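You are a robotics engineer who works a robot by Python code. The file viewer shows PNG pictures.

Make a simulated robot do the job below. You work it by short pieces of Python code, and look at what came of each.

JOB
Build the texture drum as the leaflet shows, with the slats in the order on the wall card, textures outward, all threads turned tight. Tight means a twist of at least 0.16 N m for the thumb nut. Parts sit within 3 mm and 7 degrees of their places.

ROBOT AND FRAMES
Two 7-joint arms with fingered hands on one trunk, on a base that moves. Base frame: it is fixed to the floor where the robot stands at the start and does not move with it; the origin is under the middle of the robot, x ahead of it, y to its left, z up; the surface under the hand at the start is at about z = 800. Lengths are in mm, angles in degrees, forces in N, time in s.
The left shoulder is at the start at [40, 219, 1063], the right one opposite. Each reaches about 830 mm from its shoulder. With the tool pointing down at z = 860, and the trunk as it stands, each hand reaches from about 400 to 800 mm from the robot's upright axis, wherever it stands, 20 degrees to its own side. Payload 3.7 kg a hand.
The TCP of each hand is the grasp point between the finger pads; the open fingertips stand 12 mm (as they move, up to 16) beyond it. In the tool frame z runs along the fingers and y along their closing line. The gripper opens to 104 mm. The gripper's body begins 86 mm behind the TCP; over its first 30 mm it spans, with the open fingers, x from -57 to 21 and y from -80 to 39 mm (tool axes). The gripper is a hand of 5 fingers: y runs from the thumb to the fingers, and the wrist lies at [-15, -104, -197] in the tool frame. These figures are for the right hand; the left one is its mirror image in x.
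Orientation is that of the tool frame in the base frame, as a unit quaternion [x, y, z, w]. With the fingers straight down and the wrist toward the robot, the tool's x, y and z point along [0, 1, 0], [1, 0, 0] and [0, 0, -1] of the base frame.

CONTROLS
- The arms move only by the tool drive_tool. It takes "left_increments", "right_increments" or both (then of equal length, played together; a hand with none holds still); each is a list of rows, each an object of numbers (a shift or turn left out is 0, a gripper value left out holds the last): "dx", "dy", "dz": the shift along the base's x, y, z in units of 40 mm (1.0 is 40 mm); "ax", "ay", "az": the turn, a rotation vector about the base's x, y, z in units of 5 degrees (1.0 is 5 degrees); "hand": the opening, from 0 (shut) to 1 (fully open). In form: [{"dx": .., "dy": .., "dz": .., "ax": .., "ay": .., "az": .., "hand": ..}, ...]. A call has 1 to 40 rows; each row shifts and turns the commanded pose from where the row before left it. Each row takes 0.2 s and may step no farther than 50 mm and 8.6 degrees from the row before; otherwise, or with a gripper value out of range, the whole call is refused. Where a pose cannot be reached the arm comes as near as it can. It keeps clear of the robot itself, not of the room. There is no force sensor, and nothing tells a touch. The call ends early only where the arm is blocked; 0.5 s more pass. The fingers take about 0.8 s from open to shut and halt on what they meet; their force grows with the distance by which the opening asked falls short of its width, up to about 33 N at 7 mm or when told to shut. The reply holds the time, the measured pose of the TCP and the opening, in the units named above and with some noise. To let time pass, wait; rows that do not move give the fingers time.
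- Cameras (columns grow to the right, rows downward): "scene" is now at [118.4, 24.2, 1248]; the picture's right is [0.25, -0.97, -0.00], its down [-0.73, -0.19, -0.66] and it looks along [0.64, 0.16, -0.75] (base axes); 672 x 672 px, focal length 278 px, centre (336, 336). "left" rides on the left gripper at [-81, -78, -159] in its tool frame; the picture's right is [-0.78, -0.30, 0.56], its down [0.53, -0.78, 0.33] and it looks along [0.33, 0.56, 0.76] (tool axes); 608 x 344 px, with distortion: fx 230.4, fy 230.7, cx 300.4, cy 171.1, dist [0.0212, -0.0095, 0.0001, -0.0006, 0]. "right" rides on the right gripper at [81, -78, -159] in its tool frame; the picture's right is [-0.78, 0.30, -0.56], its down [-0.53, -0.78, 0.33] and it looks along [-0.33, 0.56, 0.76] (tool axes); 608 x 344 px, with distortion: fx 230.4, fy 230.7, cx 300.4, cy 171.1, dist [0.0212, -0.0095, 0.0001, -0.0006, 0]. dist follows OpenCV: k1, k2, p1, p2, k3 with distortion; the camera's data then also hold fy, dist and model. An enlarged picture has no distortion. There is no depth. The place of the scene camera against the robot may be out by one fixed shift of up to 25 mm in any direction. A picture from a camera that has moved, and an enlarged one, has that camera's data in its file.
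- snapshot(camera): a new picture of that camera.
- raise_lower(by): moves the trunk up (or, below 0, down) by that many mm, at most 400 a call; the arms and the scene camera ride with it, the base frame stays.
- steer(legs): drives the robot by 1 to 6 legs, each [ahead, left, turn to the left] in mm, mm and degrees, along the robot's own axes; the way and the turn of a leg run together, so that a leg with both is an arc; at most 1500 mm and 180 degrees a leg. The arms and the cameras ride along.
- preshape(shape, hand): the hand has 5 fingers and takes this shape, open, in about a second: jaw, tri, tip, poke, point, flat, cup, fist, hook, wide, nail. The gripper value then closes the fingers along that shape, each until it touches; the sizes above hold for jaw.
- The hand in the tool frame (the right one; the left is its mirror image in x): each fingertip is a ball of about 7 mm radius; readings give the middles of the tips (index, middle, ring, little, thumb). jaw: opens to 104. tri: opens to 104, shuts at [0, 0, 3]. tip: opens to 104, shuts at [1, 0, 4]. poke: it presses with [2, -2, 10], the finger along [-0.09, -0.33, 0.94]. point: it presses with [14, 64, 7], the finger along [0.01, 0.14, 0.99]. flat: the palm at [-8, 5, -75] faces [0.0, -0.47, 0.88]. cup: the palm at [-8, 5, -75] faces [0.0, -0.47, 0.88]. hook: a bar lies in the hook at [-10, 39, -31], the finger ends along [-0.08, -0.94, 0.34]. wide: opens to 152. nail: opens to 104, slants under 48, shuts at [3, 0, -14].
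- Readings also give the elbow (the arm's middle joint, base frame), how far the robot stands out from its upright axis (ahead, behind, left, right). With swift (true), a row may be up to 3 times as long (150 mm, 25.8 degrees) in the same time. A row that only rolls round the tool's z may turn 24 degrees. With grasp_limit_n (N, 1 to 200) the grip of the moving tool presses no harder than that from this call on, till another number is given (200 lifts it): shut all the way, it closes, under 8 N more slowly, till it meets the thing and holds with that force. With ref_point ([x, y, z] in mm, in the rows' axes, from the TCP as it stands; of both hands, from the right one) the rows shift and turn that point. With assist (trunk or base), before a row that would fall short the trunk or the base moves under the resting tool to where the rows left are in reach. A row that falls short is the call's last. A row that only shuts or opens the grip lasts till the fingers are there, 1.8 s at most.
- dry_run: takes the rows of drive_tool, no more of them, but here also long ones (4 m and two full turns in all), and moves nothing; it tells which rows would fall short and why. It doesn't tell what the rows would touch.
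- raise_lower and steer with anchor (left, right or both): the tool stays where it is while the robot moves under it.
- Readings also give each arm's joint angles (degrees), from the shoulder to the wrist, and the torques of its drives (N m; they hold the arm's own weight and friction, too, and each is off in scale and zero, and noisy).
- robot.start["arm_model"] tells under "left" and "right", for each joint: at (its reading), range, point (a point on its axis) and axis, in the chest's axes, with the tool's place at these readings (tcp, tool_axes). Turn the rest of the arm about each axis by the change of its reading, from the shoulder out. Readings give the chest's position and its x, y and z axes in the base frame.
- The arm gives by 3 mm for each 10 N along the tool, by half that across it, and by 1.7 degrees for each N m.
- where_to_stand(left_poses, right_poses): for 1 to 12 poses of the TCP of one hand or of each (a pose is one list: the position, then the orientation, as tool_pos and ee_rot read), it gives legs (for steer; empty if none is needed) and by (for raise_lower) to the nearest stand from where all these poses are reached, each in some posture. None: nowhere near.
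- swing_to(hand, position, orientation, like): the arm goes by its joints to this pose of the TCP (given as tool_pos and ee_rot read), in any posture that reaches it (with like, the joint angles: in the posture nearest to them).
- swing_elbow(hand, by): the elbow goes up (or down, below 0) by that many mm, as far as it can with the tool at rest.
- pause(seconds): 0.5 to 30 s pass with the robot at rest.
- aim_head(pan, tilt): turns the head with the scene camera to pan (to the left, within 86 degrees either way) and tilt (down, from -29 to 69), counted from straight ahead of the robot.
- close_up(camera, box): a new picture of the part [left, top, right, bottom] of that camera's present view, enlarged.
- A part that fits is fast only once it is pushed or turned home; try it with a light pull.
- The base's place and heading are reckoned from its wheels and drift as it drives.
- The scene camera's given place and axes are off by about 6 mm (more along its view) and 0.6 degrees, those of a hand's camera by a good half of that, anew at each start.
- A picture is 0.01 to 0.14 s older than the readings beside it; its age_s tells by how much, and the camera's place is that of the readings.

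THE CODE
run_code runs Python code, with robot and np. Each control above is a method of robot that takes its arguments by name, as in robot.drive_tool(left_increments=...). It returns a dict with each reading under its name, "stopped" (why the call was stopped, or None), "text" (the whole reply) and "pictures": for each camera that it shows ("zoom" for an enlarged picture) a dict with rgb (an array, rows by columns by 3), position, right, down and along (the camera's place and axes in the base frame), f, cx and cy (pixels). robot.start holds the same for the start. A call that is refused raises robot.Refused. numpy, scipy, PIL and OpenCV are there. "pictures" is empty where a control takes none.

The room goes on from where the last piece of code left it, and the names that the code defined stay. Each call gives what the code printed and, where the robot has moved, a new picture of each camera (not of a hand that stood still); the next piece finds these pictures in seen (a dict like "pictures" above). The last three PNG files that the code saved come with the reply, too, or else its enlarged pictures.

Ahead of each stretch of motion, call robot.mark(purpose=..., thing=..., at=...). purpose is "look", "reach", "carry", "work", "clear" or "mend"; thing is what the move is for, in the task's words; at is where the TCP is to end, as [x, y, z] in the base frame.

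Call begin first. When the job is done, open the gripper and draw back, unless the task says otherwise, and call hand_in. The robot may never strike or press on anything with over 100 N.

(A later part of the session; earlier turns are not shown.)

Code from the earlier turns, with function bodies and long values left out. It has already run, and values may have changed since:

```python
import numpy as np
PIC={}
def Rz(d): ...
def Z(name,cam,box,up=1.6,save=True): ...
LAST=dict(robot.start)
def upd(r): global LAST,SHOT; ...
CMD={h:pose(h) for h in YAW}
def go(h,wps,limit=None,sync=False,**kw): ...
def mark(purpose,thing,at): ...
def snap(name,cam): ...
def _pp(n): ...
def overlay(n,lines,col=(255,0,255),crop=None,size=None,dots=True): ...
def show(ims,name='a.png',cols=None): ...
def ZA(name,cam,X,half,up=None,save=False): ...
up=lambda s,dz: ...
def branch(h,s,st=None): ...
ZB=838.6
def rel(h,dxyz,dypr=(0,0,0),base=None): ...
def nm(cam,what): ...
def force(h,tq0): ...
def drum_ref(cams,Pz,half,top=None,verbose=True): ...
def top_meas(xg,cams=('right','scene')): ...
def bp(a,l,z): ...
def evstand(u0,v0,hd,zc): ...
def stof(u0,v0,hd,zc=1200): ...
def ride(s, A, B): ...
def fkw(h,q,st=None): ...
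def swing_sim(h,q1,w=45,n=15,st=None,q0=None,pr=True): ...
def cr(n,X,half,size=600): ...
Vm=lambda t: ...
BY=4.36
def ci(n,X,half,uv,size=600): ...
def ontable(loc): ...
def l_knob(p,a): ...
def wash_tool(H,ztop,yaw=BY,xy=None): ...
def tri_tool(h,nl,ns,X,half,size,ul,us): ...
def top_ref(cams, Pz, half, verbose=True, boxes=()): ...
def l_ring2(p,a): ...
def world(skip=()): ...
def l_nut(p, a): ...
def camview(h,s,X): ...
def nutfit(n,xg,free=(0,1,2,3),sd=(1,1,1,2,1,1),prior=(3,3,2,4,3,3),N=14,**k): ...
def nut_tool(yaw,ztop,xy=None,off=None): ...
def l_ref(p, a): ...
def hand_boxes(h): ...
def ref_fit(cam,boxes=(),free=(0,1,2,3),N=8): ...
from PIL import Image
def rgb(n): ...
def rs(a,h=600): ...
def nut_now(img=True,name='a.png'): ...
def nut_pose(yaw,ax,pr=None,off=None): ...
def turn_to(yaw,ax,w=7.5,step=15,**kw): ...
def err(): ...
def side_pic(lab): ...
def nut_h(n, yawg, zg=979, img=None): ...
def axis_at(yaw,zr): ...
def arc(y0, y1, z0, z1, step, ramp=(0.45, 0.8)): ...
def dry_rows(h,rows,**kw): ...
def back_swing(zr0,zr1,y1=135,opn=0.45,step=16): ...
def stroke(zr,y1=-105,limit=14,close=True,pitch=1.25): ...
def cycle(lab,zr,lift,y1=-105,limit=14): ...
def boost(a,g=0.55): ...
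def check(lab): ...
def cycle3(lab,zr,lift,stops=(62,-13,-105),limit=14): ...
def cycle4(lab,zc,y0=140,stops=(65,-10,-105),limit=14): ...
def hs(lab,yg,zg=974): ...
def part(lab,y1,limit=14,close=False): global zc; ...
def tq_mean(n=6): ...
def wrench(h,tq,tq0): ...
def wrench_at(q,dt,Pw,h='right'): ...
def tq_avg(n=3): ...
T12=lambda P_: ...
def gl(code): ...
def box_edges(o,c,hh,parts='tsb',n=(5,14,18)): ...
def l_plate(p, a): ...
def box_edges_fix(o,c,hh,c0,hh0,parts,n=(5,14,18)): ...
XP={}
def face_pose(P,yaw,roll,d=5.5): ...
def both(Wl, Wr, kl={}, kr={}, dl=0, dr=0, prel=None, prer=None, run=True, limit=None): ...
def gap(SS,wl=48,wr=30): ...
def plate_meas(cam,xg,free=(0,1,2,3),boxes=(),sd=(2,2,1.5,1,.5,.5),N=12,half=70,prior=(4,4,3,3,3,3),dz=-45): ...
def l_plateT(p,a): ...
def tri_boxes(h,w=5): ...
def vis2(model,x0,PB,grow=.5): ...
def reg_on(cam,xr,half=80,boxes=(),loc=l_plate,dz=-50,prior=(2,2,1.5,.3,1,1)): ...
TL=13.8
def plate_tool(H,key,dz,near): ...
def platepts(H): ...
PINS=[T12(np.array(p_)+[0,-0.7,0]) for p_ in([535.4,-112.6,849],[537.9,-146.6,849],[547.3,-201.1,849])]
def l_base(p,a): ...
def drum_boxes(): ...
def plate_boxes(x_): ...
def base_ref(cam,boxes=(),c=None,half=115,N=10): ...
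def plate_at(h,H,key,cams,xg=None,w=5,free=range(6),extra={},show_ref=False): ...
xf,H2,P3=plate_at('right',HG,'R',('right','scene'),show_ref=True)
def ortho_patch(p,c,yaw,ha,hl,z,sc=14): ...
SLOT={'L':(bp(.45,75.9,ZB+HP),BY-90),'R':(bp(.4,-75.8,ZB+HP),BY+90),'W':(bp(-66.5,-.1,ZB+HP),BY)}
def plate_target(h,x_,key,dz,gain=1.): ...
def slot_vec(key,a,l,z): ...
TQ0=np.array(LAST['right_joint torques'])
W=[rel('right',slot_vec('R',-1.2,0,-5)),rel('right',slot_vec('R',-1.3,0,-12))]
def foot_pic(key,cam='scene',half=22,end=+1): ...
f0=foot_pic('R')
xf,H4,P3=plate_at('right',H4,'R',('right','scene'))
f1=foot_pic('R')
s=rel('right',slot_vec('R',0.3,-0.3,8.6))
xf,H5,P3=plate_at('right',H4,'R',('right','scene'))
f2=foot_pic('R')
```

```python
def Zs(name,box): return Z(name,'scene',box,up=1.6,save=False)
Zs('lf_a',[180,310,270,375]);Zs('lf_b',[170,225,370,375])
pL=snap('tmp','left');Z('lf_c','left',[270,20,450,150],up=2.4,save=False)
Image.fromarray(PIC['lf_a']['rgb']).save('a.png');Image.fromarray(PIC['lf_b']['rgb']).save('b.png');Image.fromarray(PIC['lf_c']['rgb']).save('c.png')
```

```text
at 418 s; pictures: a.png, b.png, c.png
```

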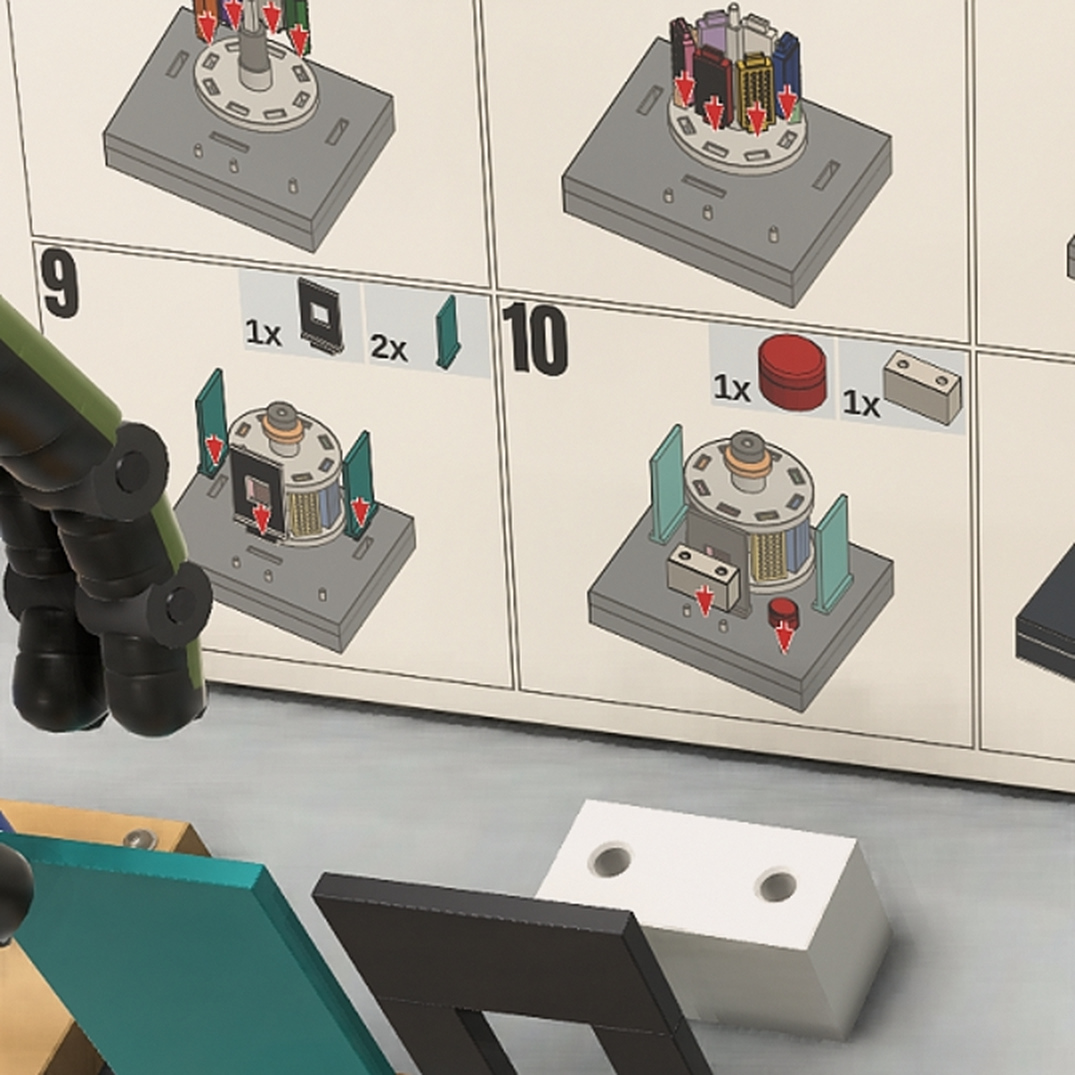

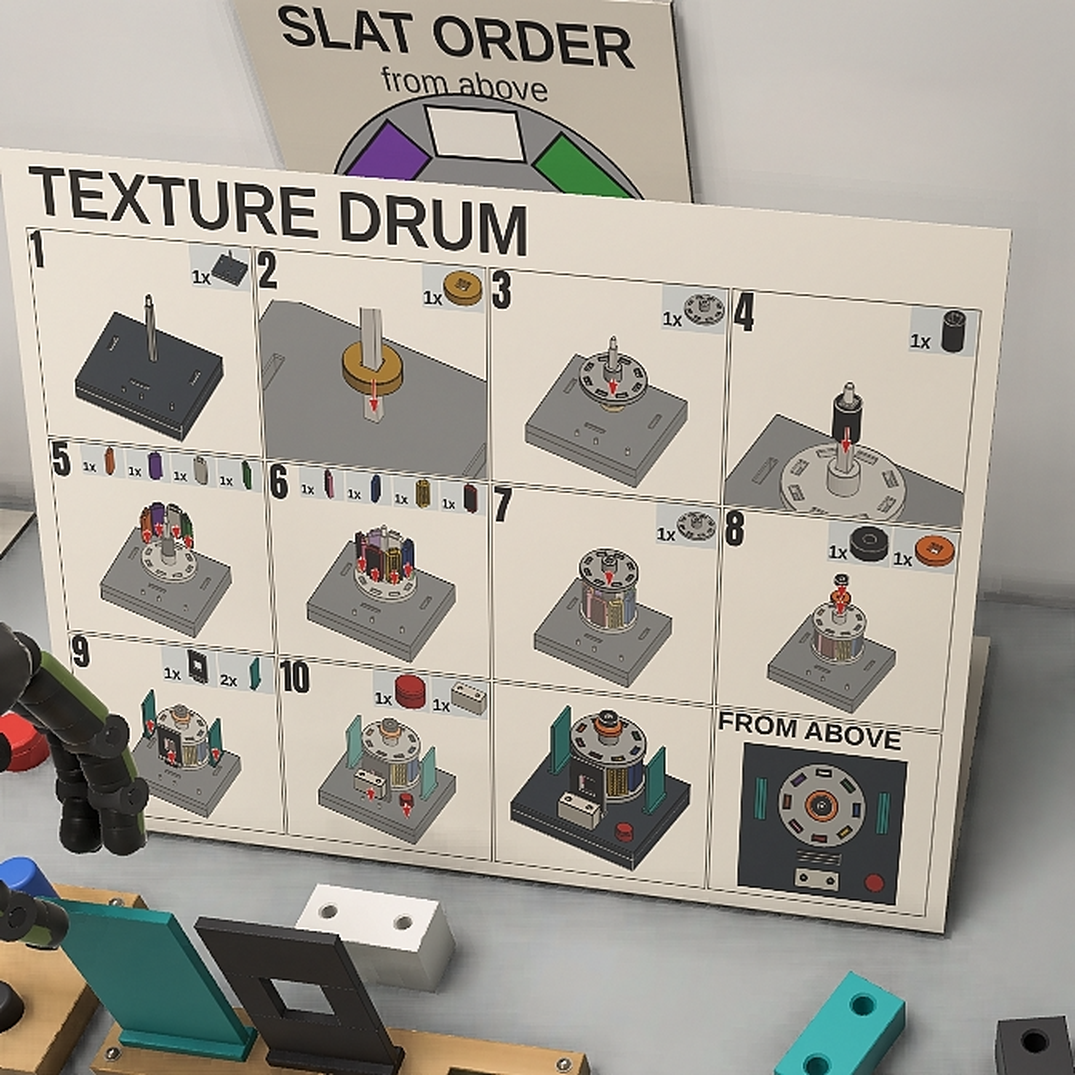

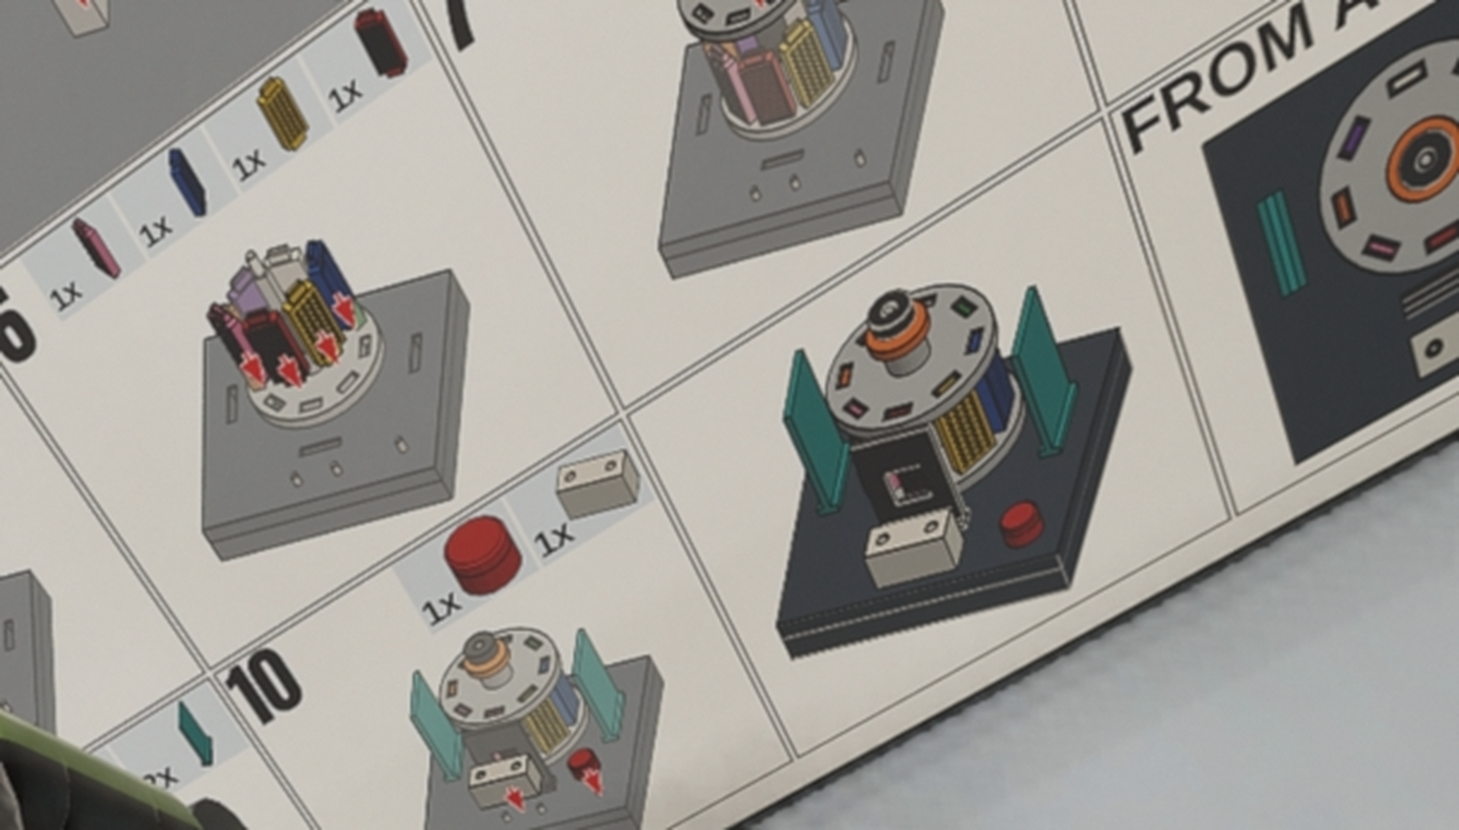

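```python
s=rel('right',slot_vec('R',0.2,0.3,14.5))
mark('work','teal guard',s)
r=go('right',[s],v=6)
print('F',force('right',TQ0),LAST['right_fingertips'])
TQ0=np.array(LAST['right_joint torques'])
xf,H5,P3=plate_at('right',H5,'R',('right','scene'));print(H5[0])
```

```text
right true [ 643.28 -192.23  947.26   94.22    1.66   12.33] err [0.39 2.54 1.61 0.2  0.08 0.11] w 0.0 q [ 75.  43. -76.  69. 118. -80. -60.] elb [ 450. -442. 1144.] t 418.8
F [ 0.2   1.05 -1.55] [[7.8, 4.8, 3.9], [-9.9, 6.3, 4.6], [-26.4, -3.7, -64.6], [-37.1, -5.4, -70.3], [-0.6, -8.7, 1.4]]
right off [ 2.84 -0.73  1.29] yaw -0.06 score 1.11
scene off [0.13 0.51 0.25] yaw 0.06 score 0.97
pred tip-slot (across,along,up) [-0.38  0.88  1.58] top [ 0.2   0.11 15.37] yaw 1.62 lean [ 0.31 -0.41]
fit  tip-slot (across,along,up) [-4.06  0.85  1.61] top [ 1.34 -0.32 15.27] yaw 2.41 lean [ 2.86 -0.62]
score 1.05
[ 0.12 -2.26 -2.3 ]
at 419 s; pictures: scene, right, a.png
```

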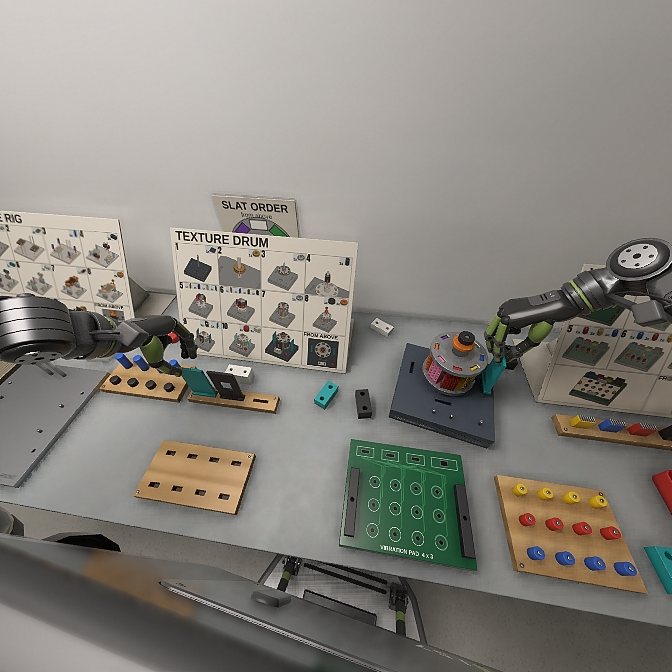

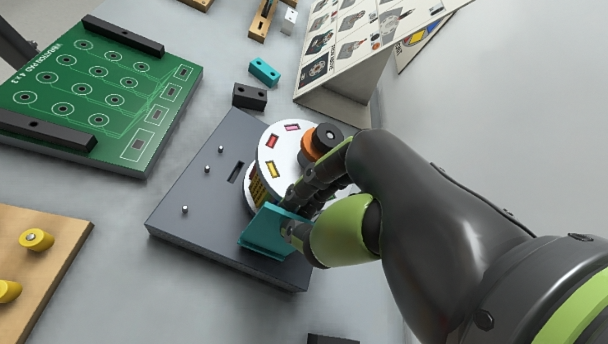

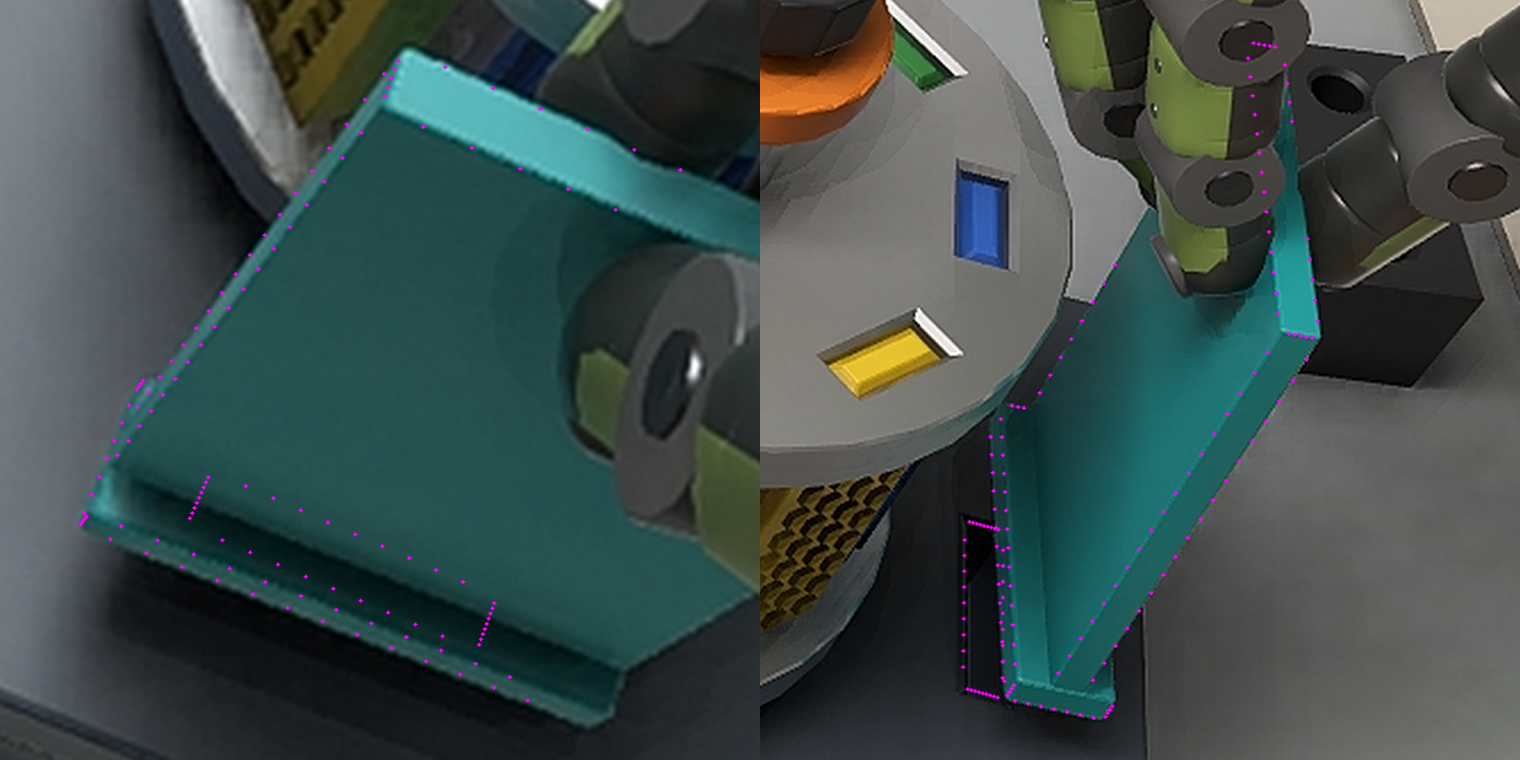

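```python
s=plate_target('right',xf,'R',TL+2.4,.9);print(s-CMD['right'])
r=go('right',[s],v=3,w=1.5)
xf,H5,P3=plate_at('right',H5,'R',('right','scene'));print(H5[0],LAST['right_fingertips'])
```

```text
[-0.14 -0.77  0.9  -2.14  2.58 -0.54]
right true [ 643.65 -192.64  947.92   92.21    4.04   11.75] err [ 0.9   2.9   1.38  0.33 -0.12  0.08] w 0.0 q [ 73.  45. -74.  70. 119. -78. -60.] elb [ 444. -452. 1137.] t 419.6
right off [2.67 0.74 1.21] yaw -0.44 score 1.1
scene off [0.03 0.38 0.39] yaw 0.04 score 0.97
pred tip-slot (across,along,up) [-1.59 -0.51  2.13] top [-0.68 -0.61 15.93] yaw 0.37 lean [ 0.49 -0.05]
fit  tip-slot (across,along,up) [-3.8  -1.74  2.29] top [-0.63 -0.94 16.04] yaw -1.65 lean [1.68 0.42]
score 1.08
[-0.17 -2.19 -2.47] [[7.8, 4.8, 3.9], [-9.9, 6.3, 4.6], [-26.4, -3.7, -64.6], [-37.1, -5.4, -70.3], [-0.6, -8.7, 1.4]]
at 420 s; pictures: scene, a.png
```

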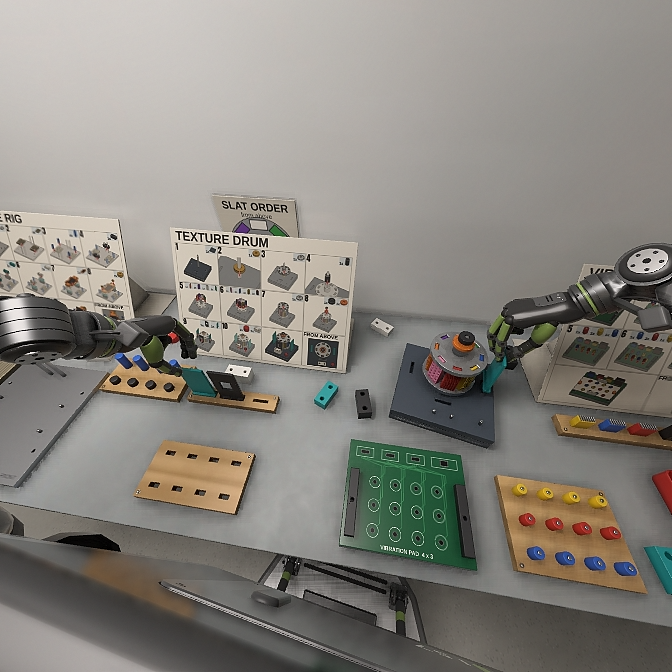

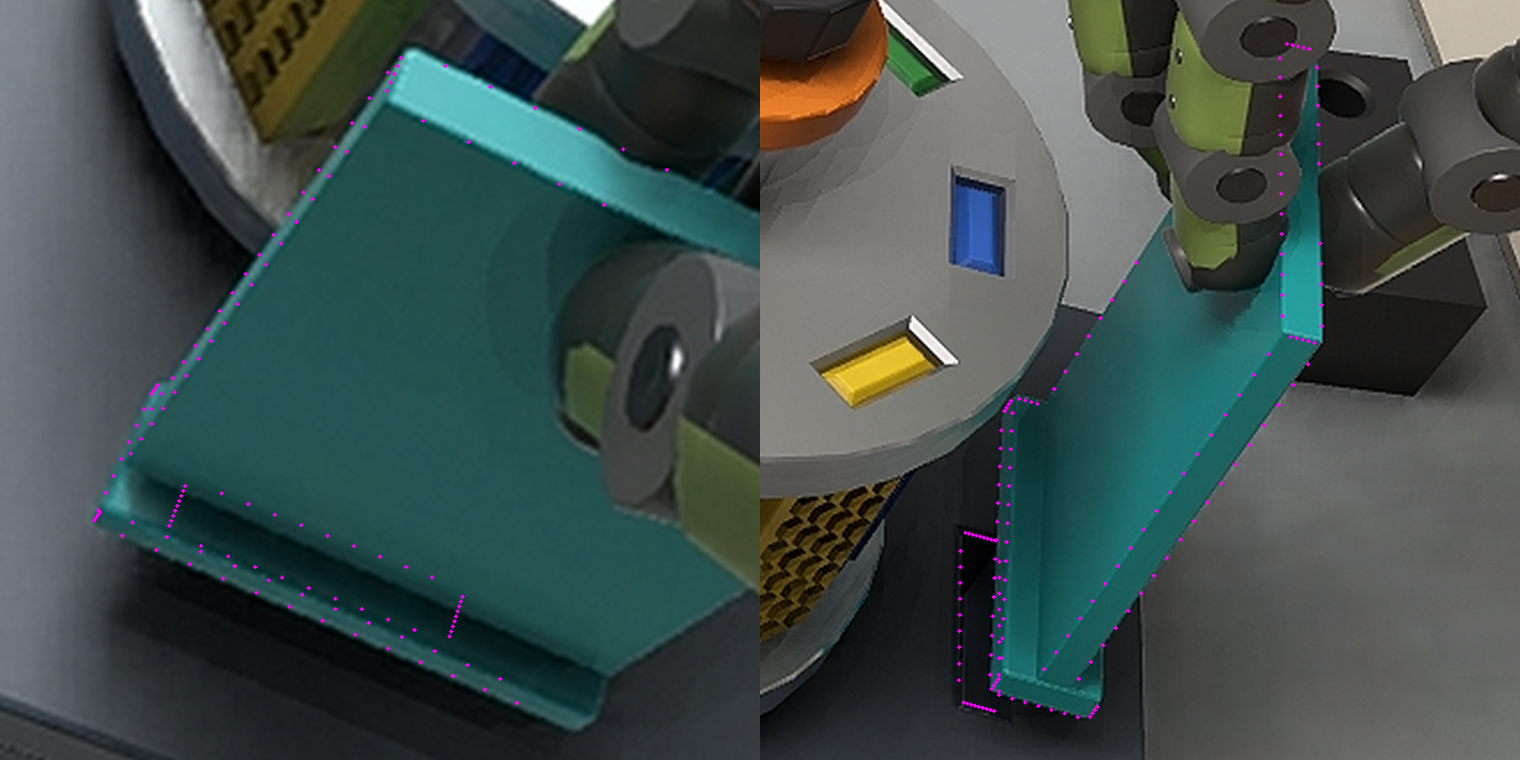

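```python
s=rel('right',slot_vec('R',2.2,1.2,0.3),(1.0,0.5,0))
r=go('right',[s],v=1.2,limit=11,hand=0.)
xf,H5,P3=plate_at('right',H5,'R',('right','scene'));print(H5[0],LAST['right_fingertips'])
r=upd(robot.pause(seconds=0.7))
xf,H5,P3=plate_at('right',H5,'R',('right','scene'));print(H5[0],LAST['right_fingertips'])
```

```text
right true [ 640.75 -191.88  949.3    92.98    4.58   11.75] err [-0.63  1.56  2.45  0.1  -0.07  0.07] w 0.0 q [ 73.  45. -74.  70. 119. -79. -61.] elb [ 444. -451. 1135.] t 420.6
right off [ 1.64 -1.19  1.46] yaw -0.07 score 1.12
scene off [0.27 0.56 0.19] yaw 0.08 score 0.96
pred tip-slot (across,along,up) [ 0.06 -0.19  3.37] top [ 2.18  0.69 17.15] yaw -0.89 lean [1.13 0.46]
fit  tip-slot (across,along,up) [2.25 2.08 3.09] top [ 1.86  1.15 16.89] yaw 2.44 lean [-0.21 -0.49]
score 1.06
[ 0.22 -2.55 -2.16] [[9.2, 5.6, 4.3], [-8.5, 5.8, 4.0], [-26.4, -3.7, -64.6], [-37.1, -5.4, -70.3], [-0.1, -8.6, 3.3]]
right off [ 1.49 -1.01  0.94] yaw 0.02 score 1.11
scene off [0.15 0.46 0.2 ] yaw 0.09 score 0.98
pred tip-slot (across,along,up) [1.88 1.85 3.71] top [ 1.52  0.96 17.5 ] yaw 2.44 lean [-0.19 -0.47]
fit  tip-slot (across,along,up) [2.18 1.9  3.11] top [ 1.44  0.99 16.9 ] yaw 2.66 lean [-0.39 -0.49]
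score 1.08
[ 0.13 -2.68 -1.57] [[9.2, 5.6, 4.3], [-8.5, 5.8, 4.0], [-26.4, -3.7, -64.6], [-37.1, -5.4, -70.3], [-0.1, -8.6, 3.3]]
at 421 s; pictures: scene, a.png
```

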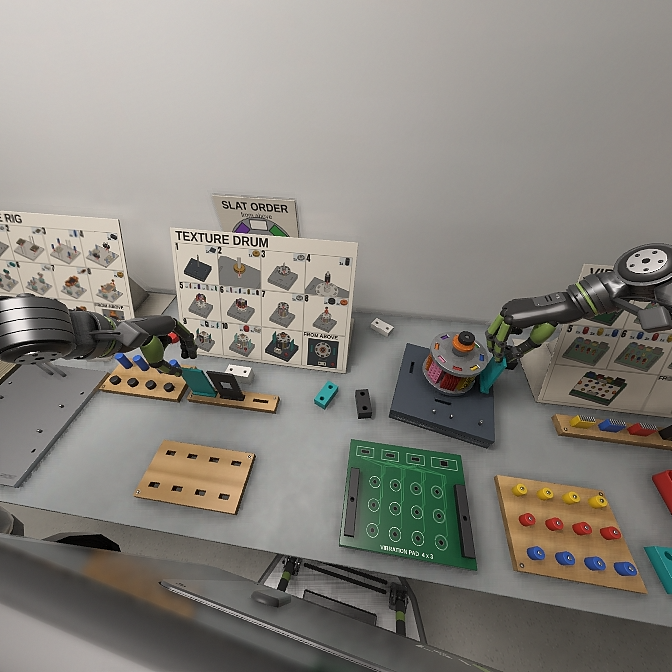

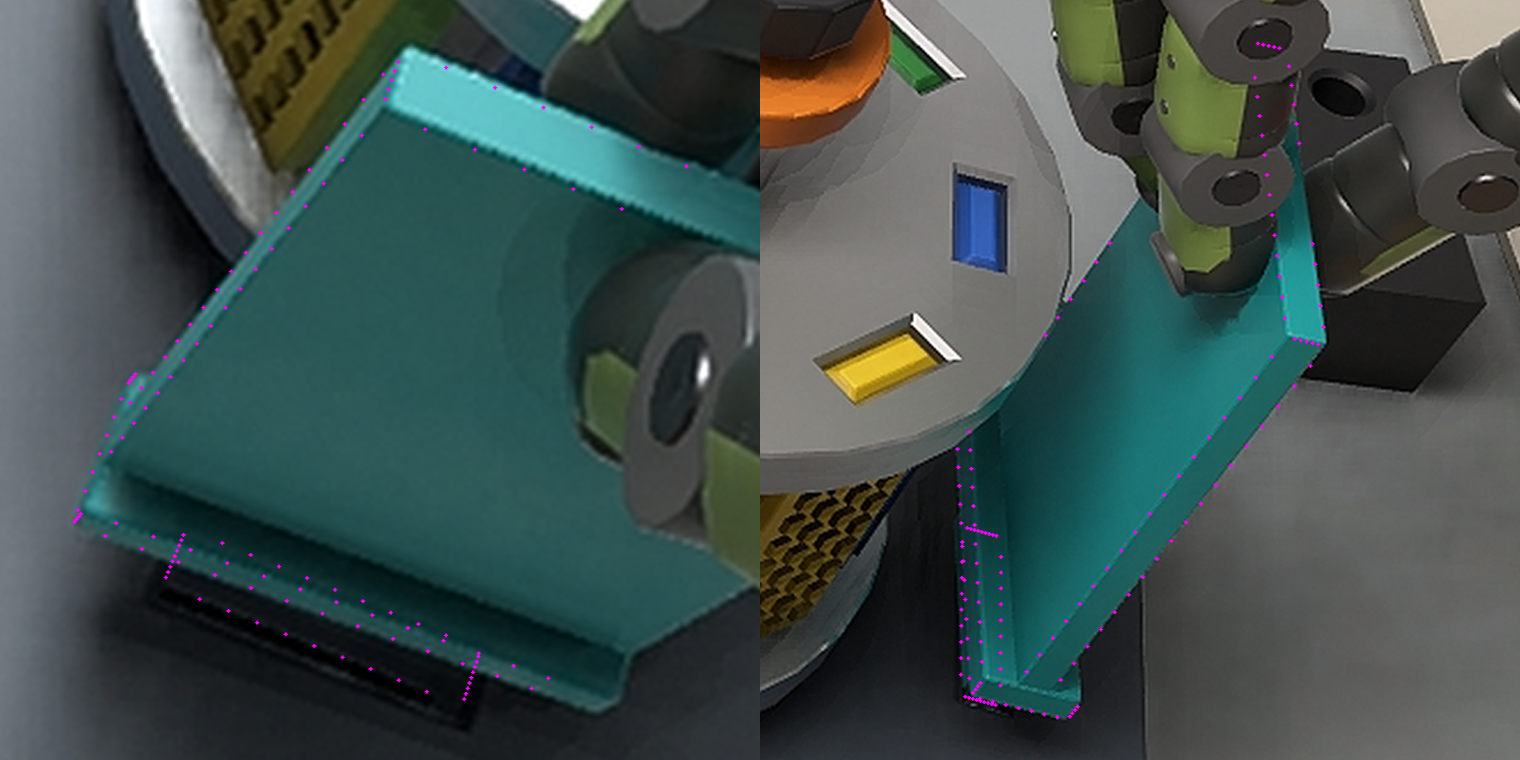

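```python
s=rel('right',slot_vec('R',-1.8,-1.6,-1.0),(-2.4,0,0))
W=[s,up(s,-7.5)]
mark('work','teal guard',W[-1])
r=go('right',W,v=3,w=1.5,blend=0.3)
print('F',force('right',TQ0))
xf,H5,P3=plate_at('right',H5,'R',('right','scene'));print(H5[0],LAST['right_fingertips'])
```

```text
right true [ 642.95 -193.18  940.43   90.47    4.5    11.54] err [-0.17  1.93  2.08 -0.01 -0.16 -0.13] w 0.0 q [ 72.  46. -74.  71. 118. -76. -60.] elb [ 443. -454. 1137.] t 422.8
F [ 0.42 -1.32  2.18]
right off [ 1.8  -0.42  0.63] yaw -0.11 score 1.11
scene off [0.21 0.4  0.15] yaw 0.03 score 0.97
pred tip-slot (across,along,up) [ 0.18 -0.02 -5.54] top [-0.45 -0.57  8.25] yaw 0.13 lean [-0.33 -0.29]
fit  tip-slot (across,along,up) [-0.57 -0.59 -5.09] top [-0.32 -0.12  8.71] yaw -1.07 lean [0.14 0.25]
score 1.08
[ 0.66 -2.54 -1.92] [[9.2, 5.6, 4.3], [-8.5, 5.8, 4.0], [-26.4, -3.7, -64.6], [-37.1, -5.4, -70.3], [-0.1, -8.6, 3.3]]
at 423 s; pictures: scene, right, a.png
```

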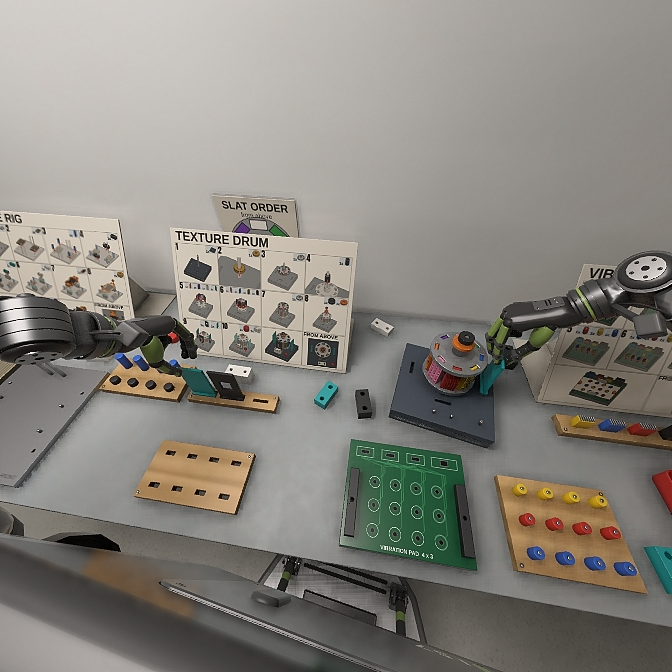

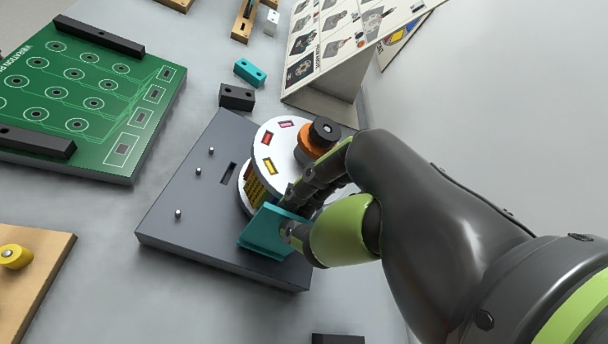

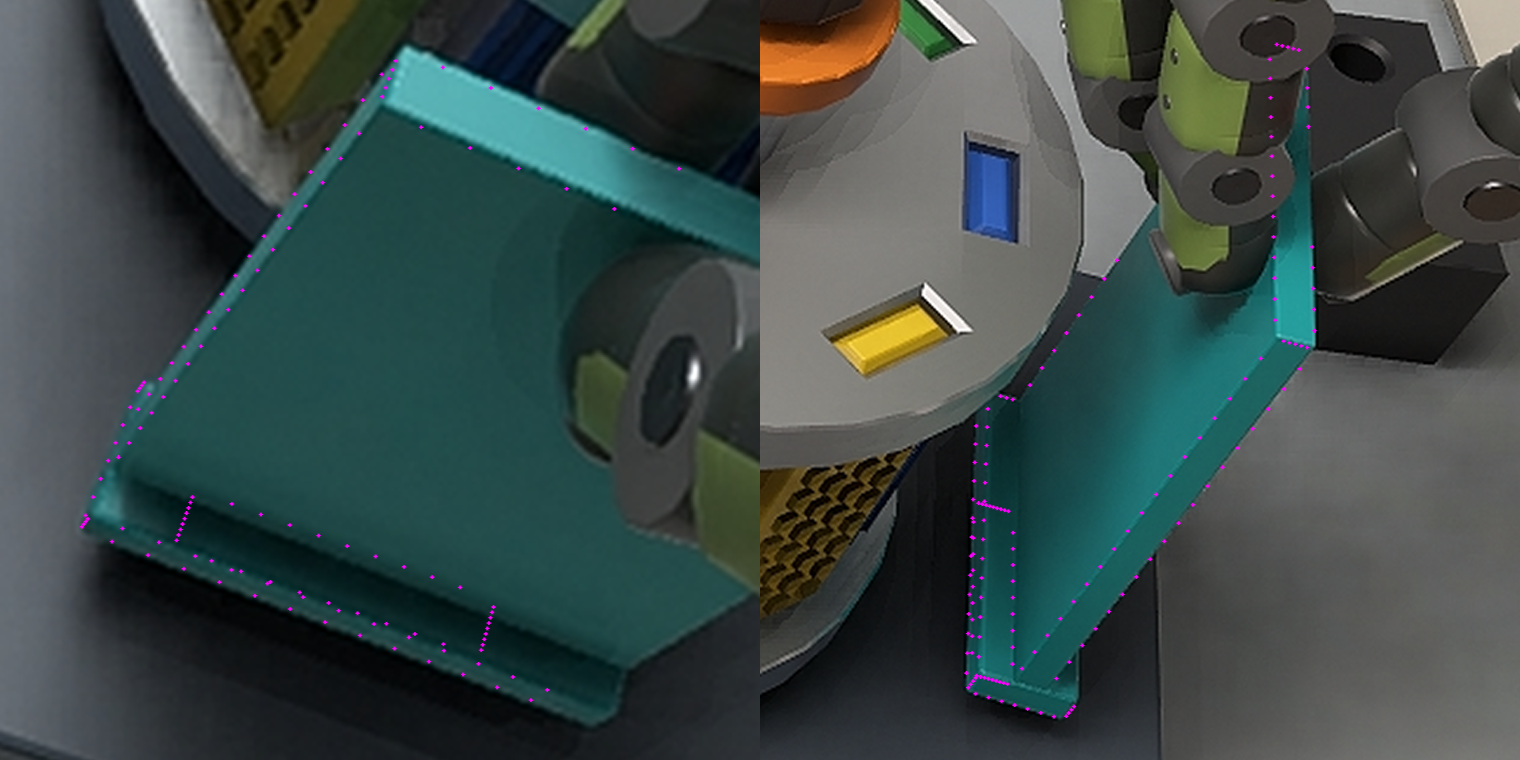

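```python
s=rel('right',slot_vec('R',0.2,0,-12),(0.6,0,0))
mark('work','teal guard',s)
r=go('right',[s],v=4)
print('F',force('right',TQ0),LAST['right_fingertips'])
r=go('right',[rel('right',slot_vec('R',-0.3,0.6,-9))],v=3,limit=24,hand=0.)
print('F',force('right',TQ0),LAST['right_fingertips'])
xf,H6,P3=plate_at('right',H5,'R',('right','scene'));print(H6[0])
f3=foot_pic('R');show([boost(f1,.6),boost(f3,.6)],'b.png')
```

```text
right true [ 644.37 -191.57  931.88   90.88    4.81   11.48] err [ 1.27  3.35  5.53 -0.2   0.15 -0.2 ] w 0.0 q [ 71.  45. -73.  70. 118. -76. -61.] elb [ 442. -456. 1131.] t 423.9
F [ 0.5  -1.43  7.47] [[9.2, 5.6, 4.3], [-8.5, 5.8, 4.0], [-26.4, -3.7, -64.6], [-37.1, -5.4, -70.3], [-0.1, -8.6, 3.3]]
right true [ 644.59 -192.89  930.8    90.85    5.23   11.08] err [ 2.06  2.37 13.45 -0.23  0.57 -0.59] w 0.0 q [ 70.  45. -73.  69. 118. -76. -62.] elb [ 442. -457. 1124.] t 424.8
F [ 1.34 -2.9  19.05] [[9.2, 5.6, 4.3], [-7.6, 4.8, 4.5], [-26.4, -3.7, -64.6], [-37.1, -5.4, -70.3], [2.0, -8.8, 2.7]]
right off [1.76 0.35 0.38] yaw -0.02 score 1.02
scene off [-0.16  0.53  0.76] yaw 0.06 score 0.95
pred tip-slot (across,along,up) [  0.12  -3.19 -14.49] top [-0.95 -1.76 -0.71] yaw -0.73 lean [-0.57  0.75]
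fit  tip-slot (across,along,up) [ -0.56  -0.14 -13.46] top [-0.83  0.2   0.34] yaw -1.35 lean [-0.14  0.18]
score 1.01
[ 2.8  -2.45 -2.56]
at 425 s; pictures: scene, right, a.png, b.png
```

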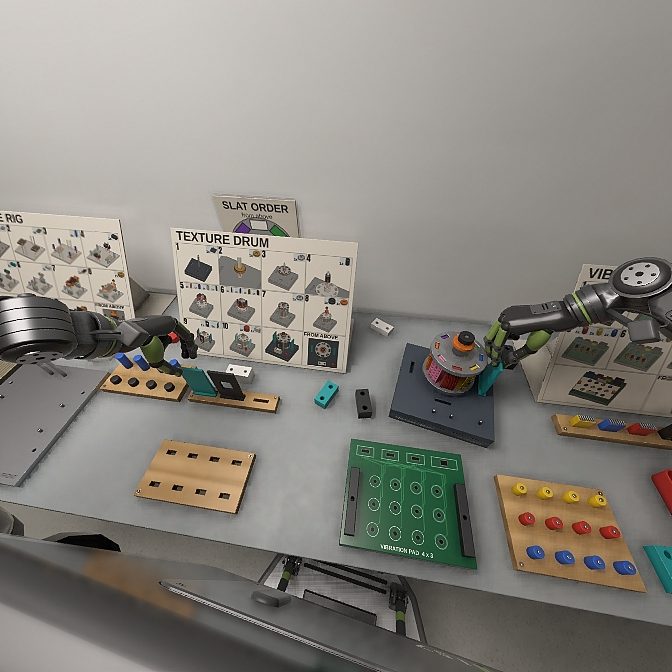

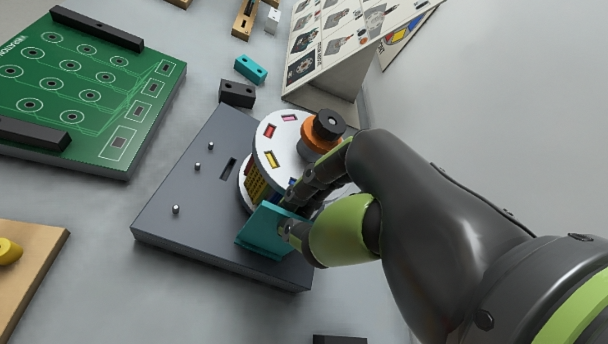

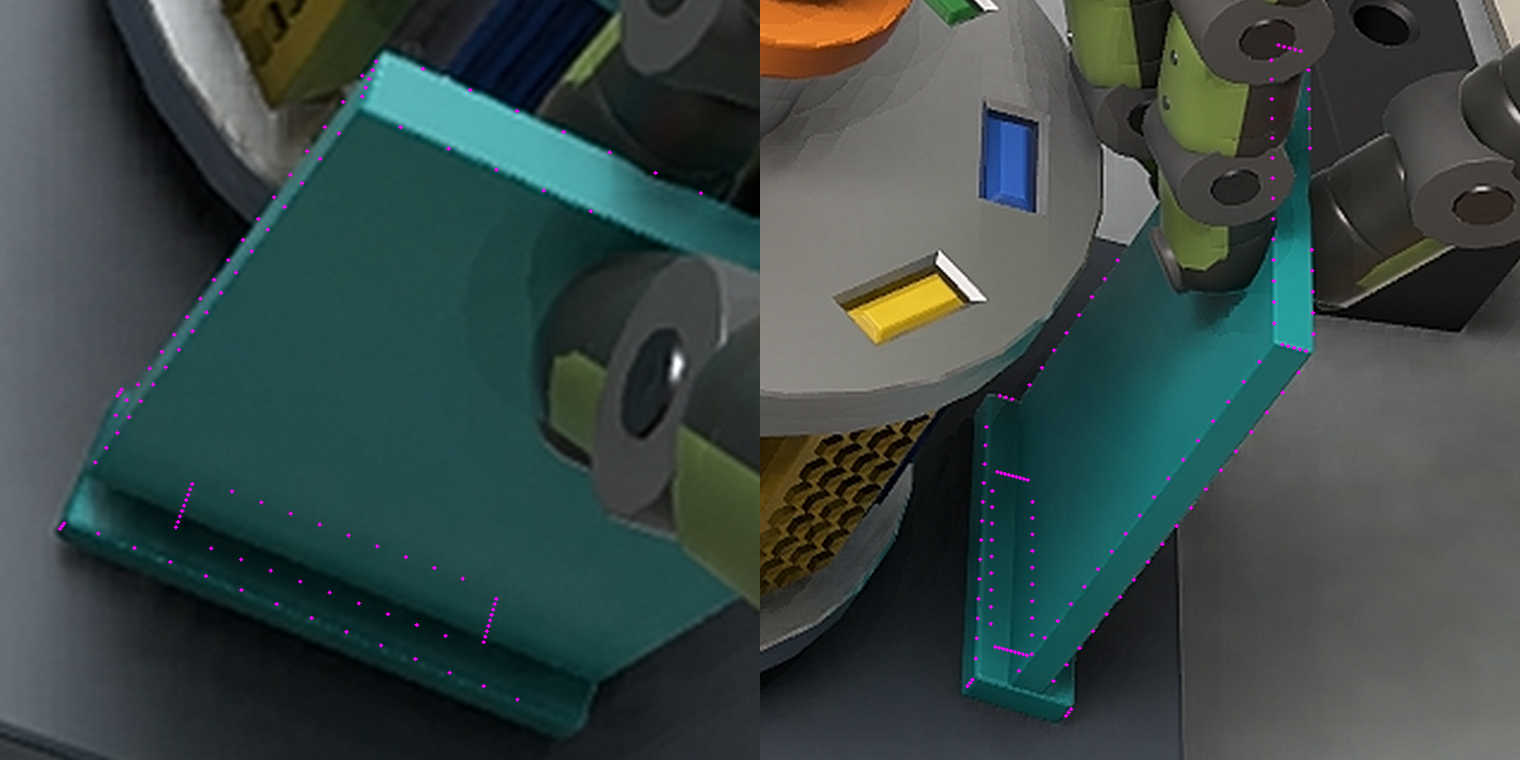

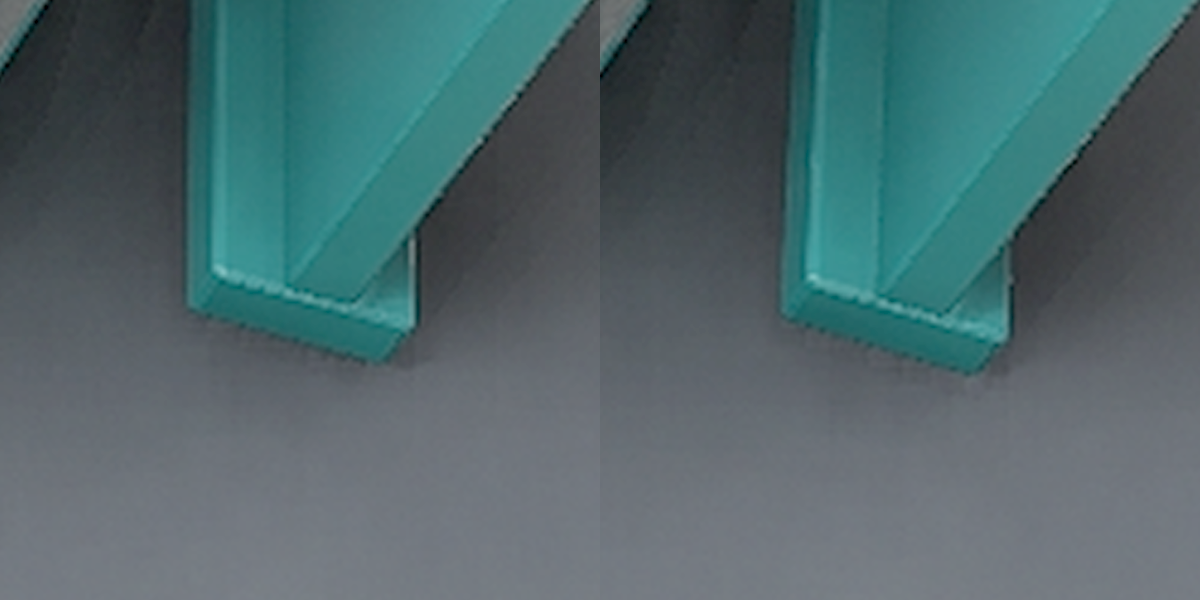

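```python
s=rel('right',slot_vec('R',0.5,-0.6,14))
r=go('right',[s],v=4,limit=11,hand=0.)
print('F',force('right',TQ0),LAST['right_fingertips'])
xf,H7,P3=plate_at('right',H6,'R',('right','scene'));print(H7[0])
f4=foot_pic('R');show([boost(f3,.6),boost(f4,.6)],'b.png')
```

```text
right true [ 642.47 -192.02  933.13   90.95    4.46   11.58] err [-0.61  2.7   1.78 -0.13 -0.2  -0.09] w 0.0 q [ 72.  45. -75.  70. 119. -76. -61.] elb [ 442. -457. 1133.] t 426.1
F [1.61 0.67 1.14] [[9.2, 5.6, 4.3], [-8.8, 5.0, 3.8], [-26.4, -3.7, -64.6], [-37.1, -5.4, -70.3], [1.5, -10.0, 2.1]]
right off [1.74 0.18 0.35] yaw -0.01 score 1.1
scene off [0.07 0.45 0.34] yaw 0.02 score 0.96
pred tip-slot (across,along,up) [ -0.73   2.87 -11.04] top [0.4  2.19 2.75] yaw -1.2 lean [ 0.6  -0.36]
fit  tip-slot (across,along,up) [ -0.76   0.1  -12.52] top [0.01 1.65 1.27] yaw -1.12 lean [0.41 0.82]
score 1.06
[ 1.96 -2.92 -1.25]
at 426 s; pictures: scene, a.png, b.png
```

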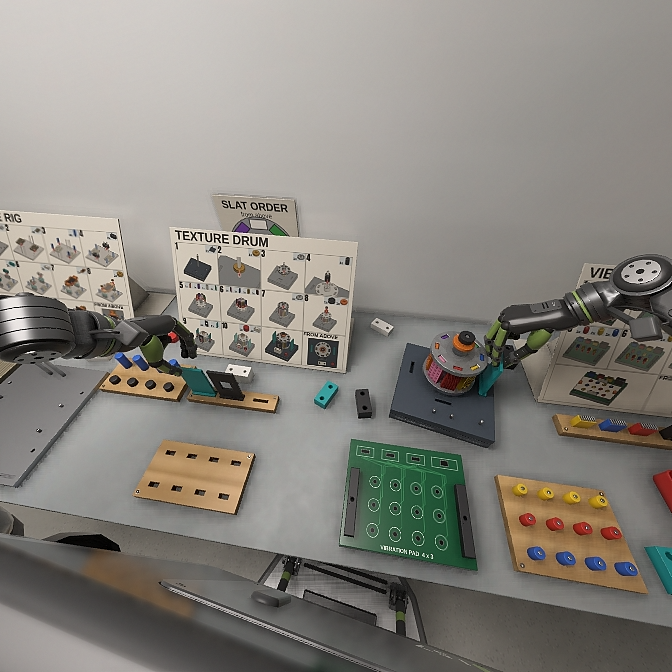

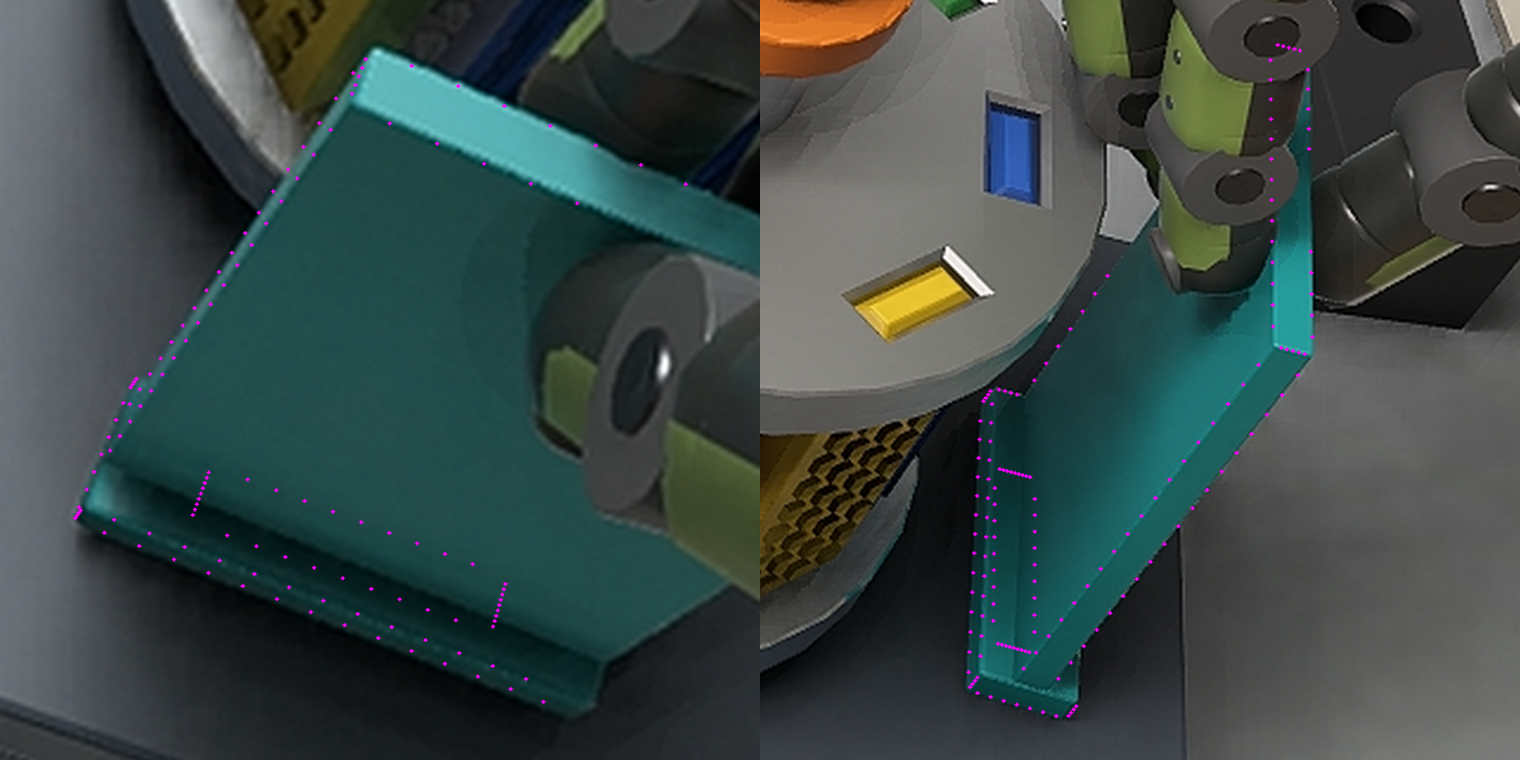

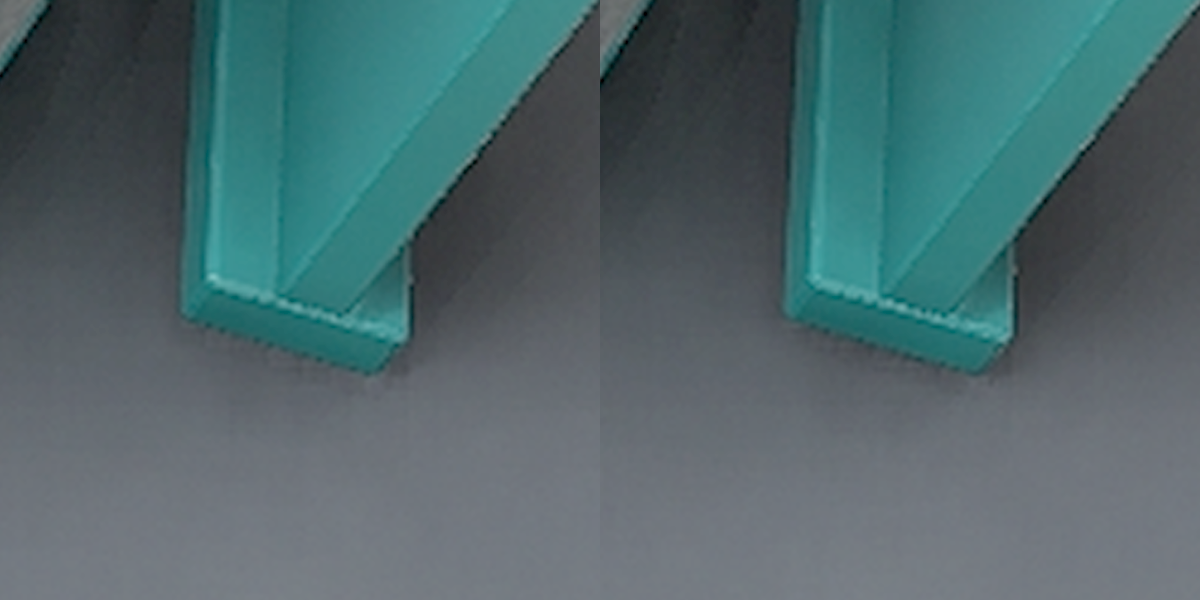

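```python
xL,n,m=plate_meas('left',XP['tealL'],boxes=tri_boxes('left',26),prior=(3,3,1,2,3,3))
show([overlay(n,m(xL,_pp(n)),crop=80,size=700)],'a.png')
for s_ in([570,-320,1000,94,0,12],[560,-330,990,75,0,12],[560,-330,990,85,0,5],[545,-330,970,80,10,0]):
    s_=np.array(s_,float);print(s_,[camview('right',s_,X) for X in(bp(-66,0,839),bp(-66,0,933),PINS[0],PINS[2])],branch('right',s_))
```

```text
left plate [388.92 360.83 910.1   15.78   0.08   0.01] d [-1.29  0.05 -0.77  0.4 ] score 1.12
[ 570. -320. 1000.   94.    0.   12.] [array([303., 149., 435.]), array([327., 118., 368.]), array([292., 131., 435.]), array([278., 170., 382.])] d 472 m 36 [ 102   66 -109   87  -46   79  112] | m 33 [ 94  67 -98  87 130 -82 -66]
[ 560. -330.  990.   75.    0.   12.] [array([278., 129., 427.]), array([298.,  92., 361.]), array([263., 114., 424.]), array([263., 158., 373.])] d 437 m 42 [ 92  77 -97  96 -54  69 130] | m 42 [ 77  76 -78  96 122 -72 -48]
[ 560. -330.  990.   85.    0.    5.] [array([288., 131., 429.]), array([316.,  99., 365.]), array([276., 113., 426.]), array([268., 155., 373.])] d 430 m 46 [ 95  77 -99  98 -55  69 120] | m 42 [ 80  77 -81  98 121 -73 -58]
[ 545. -330.  970.   80.   10.    0.] [array([272., 139., 420.]), array([304., 105., 366.]), array([260., 121., 416.]), array([257., 163., 358.])] d 403 m 39 [ 60  86 -68 105 -51  57 113] | m 39 [ 29  83 -34 105 124 -61 -64]
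at 426 s; pictures: a.png
```

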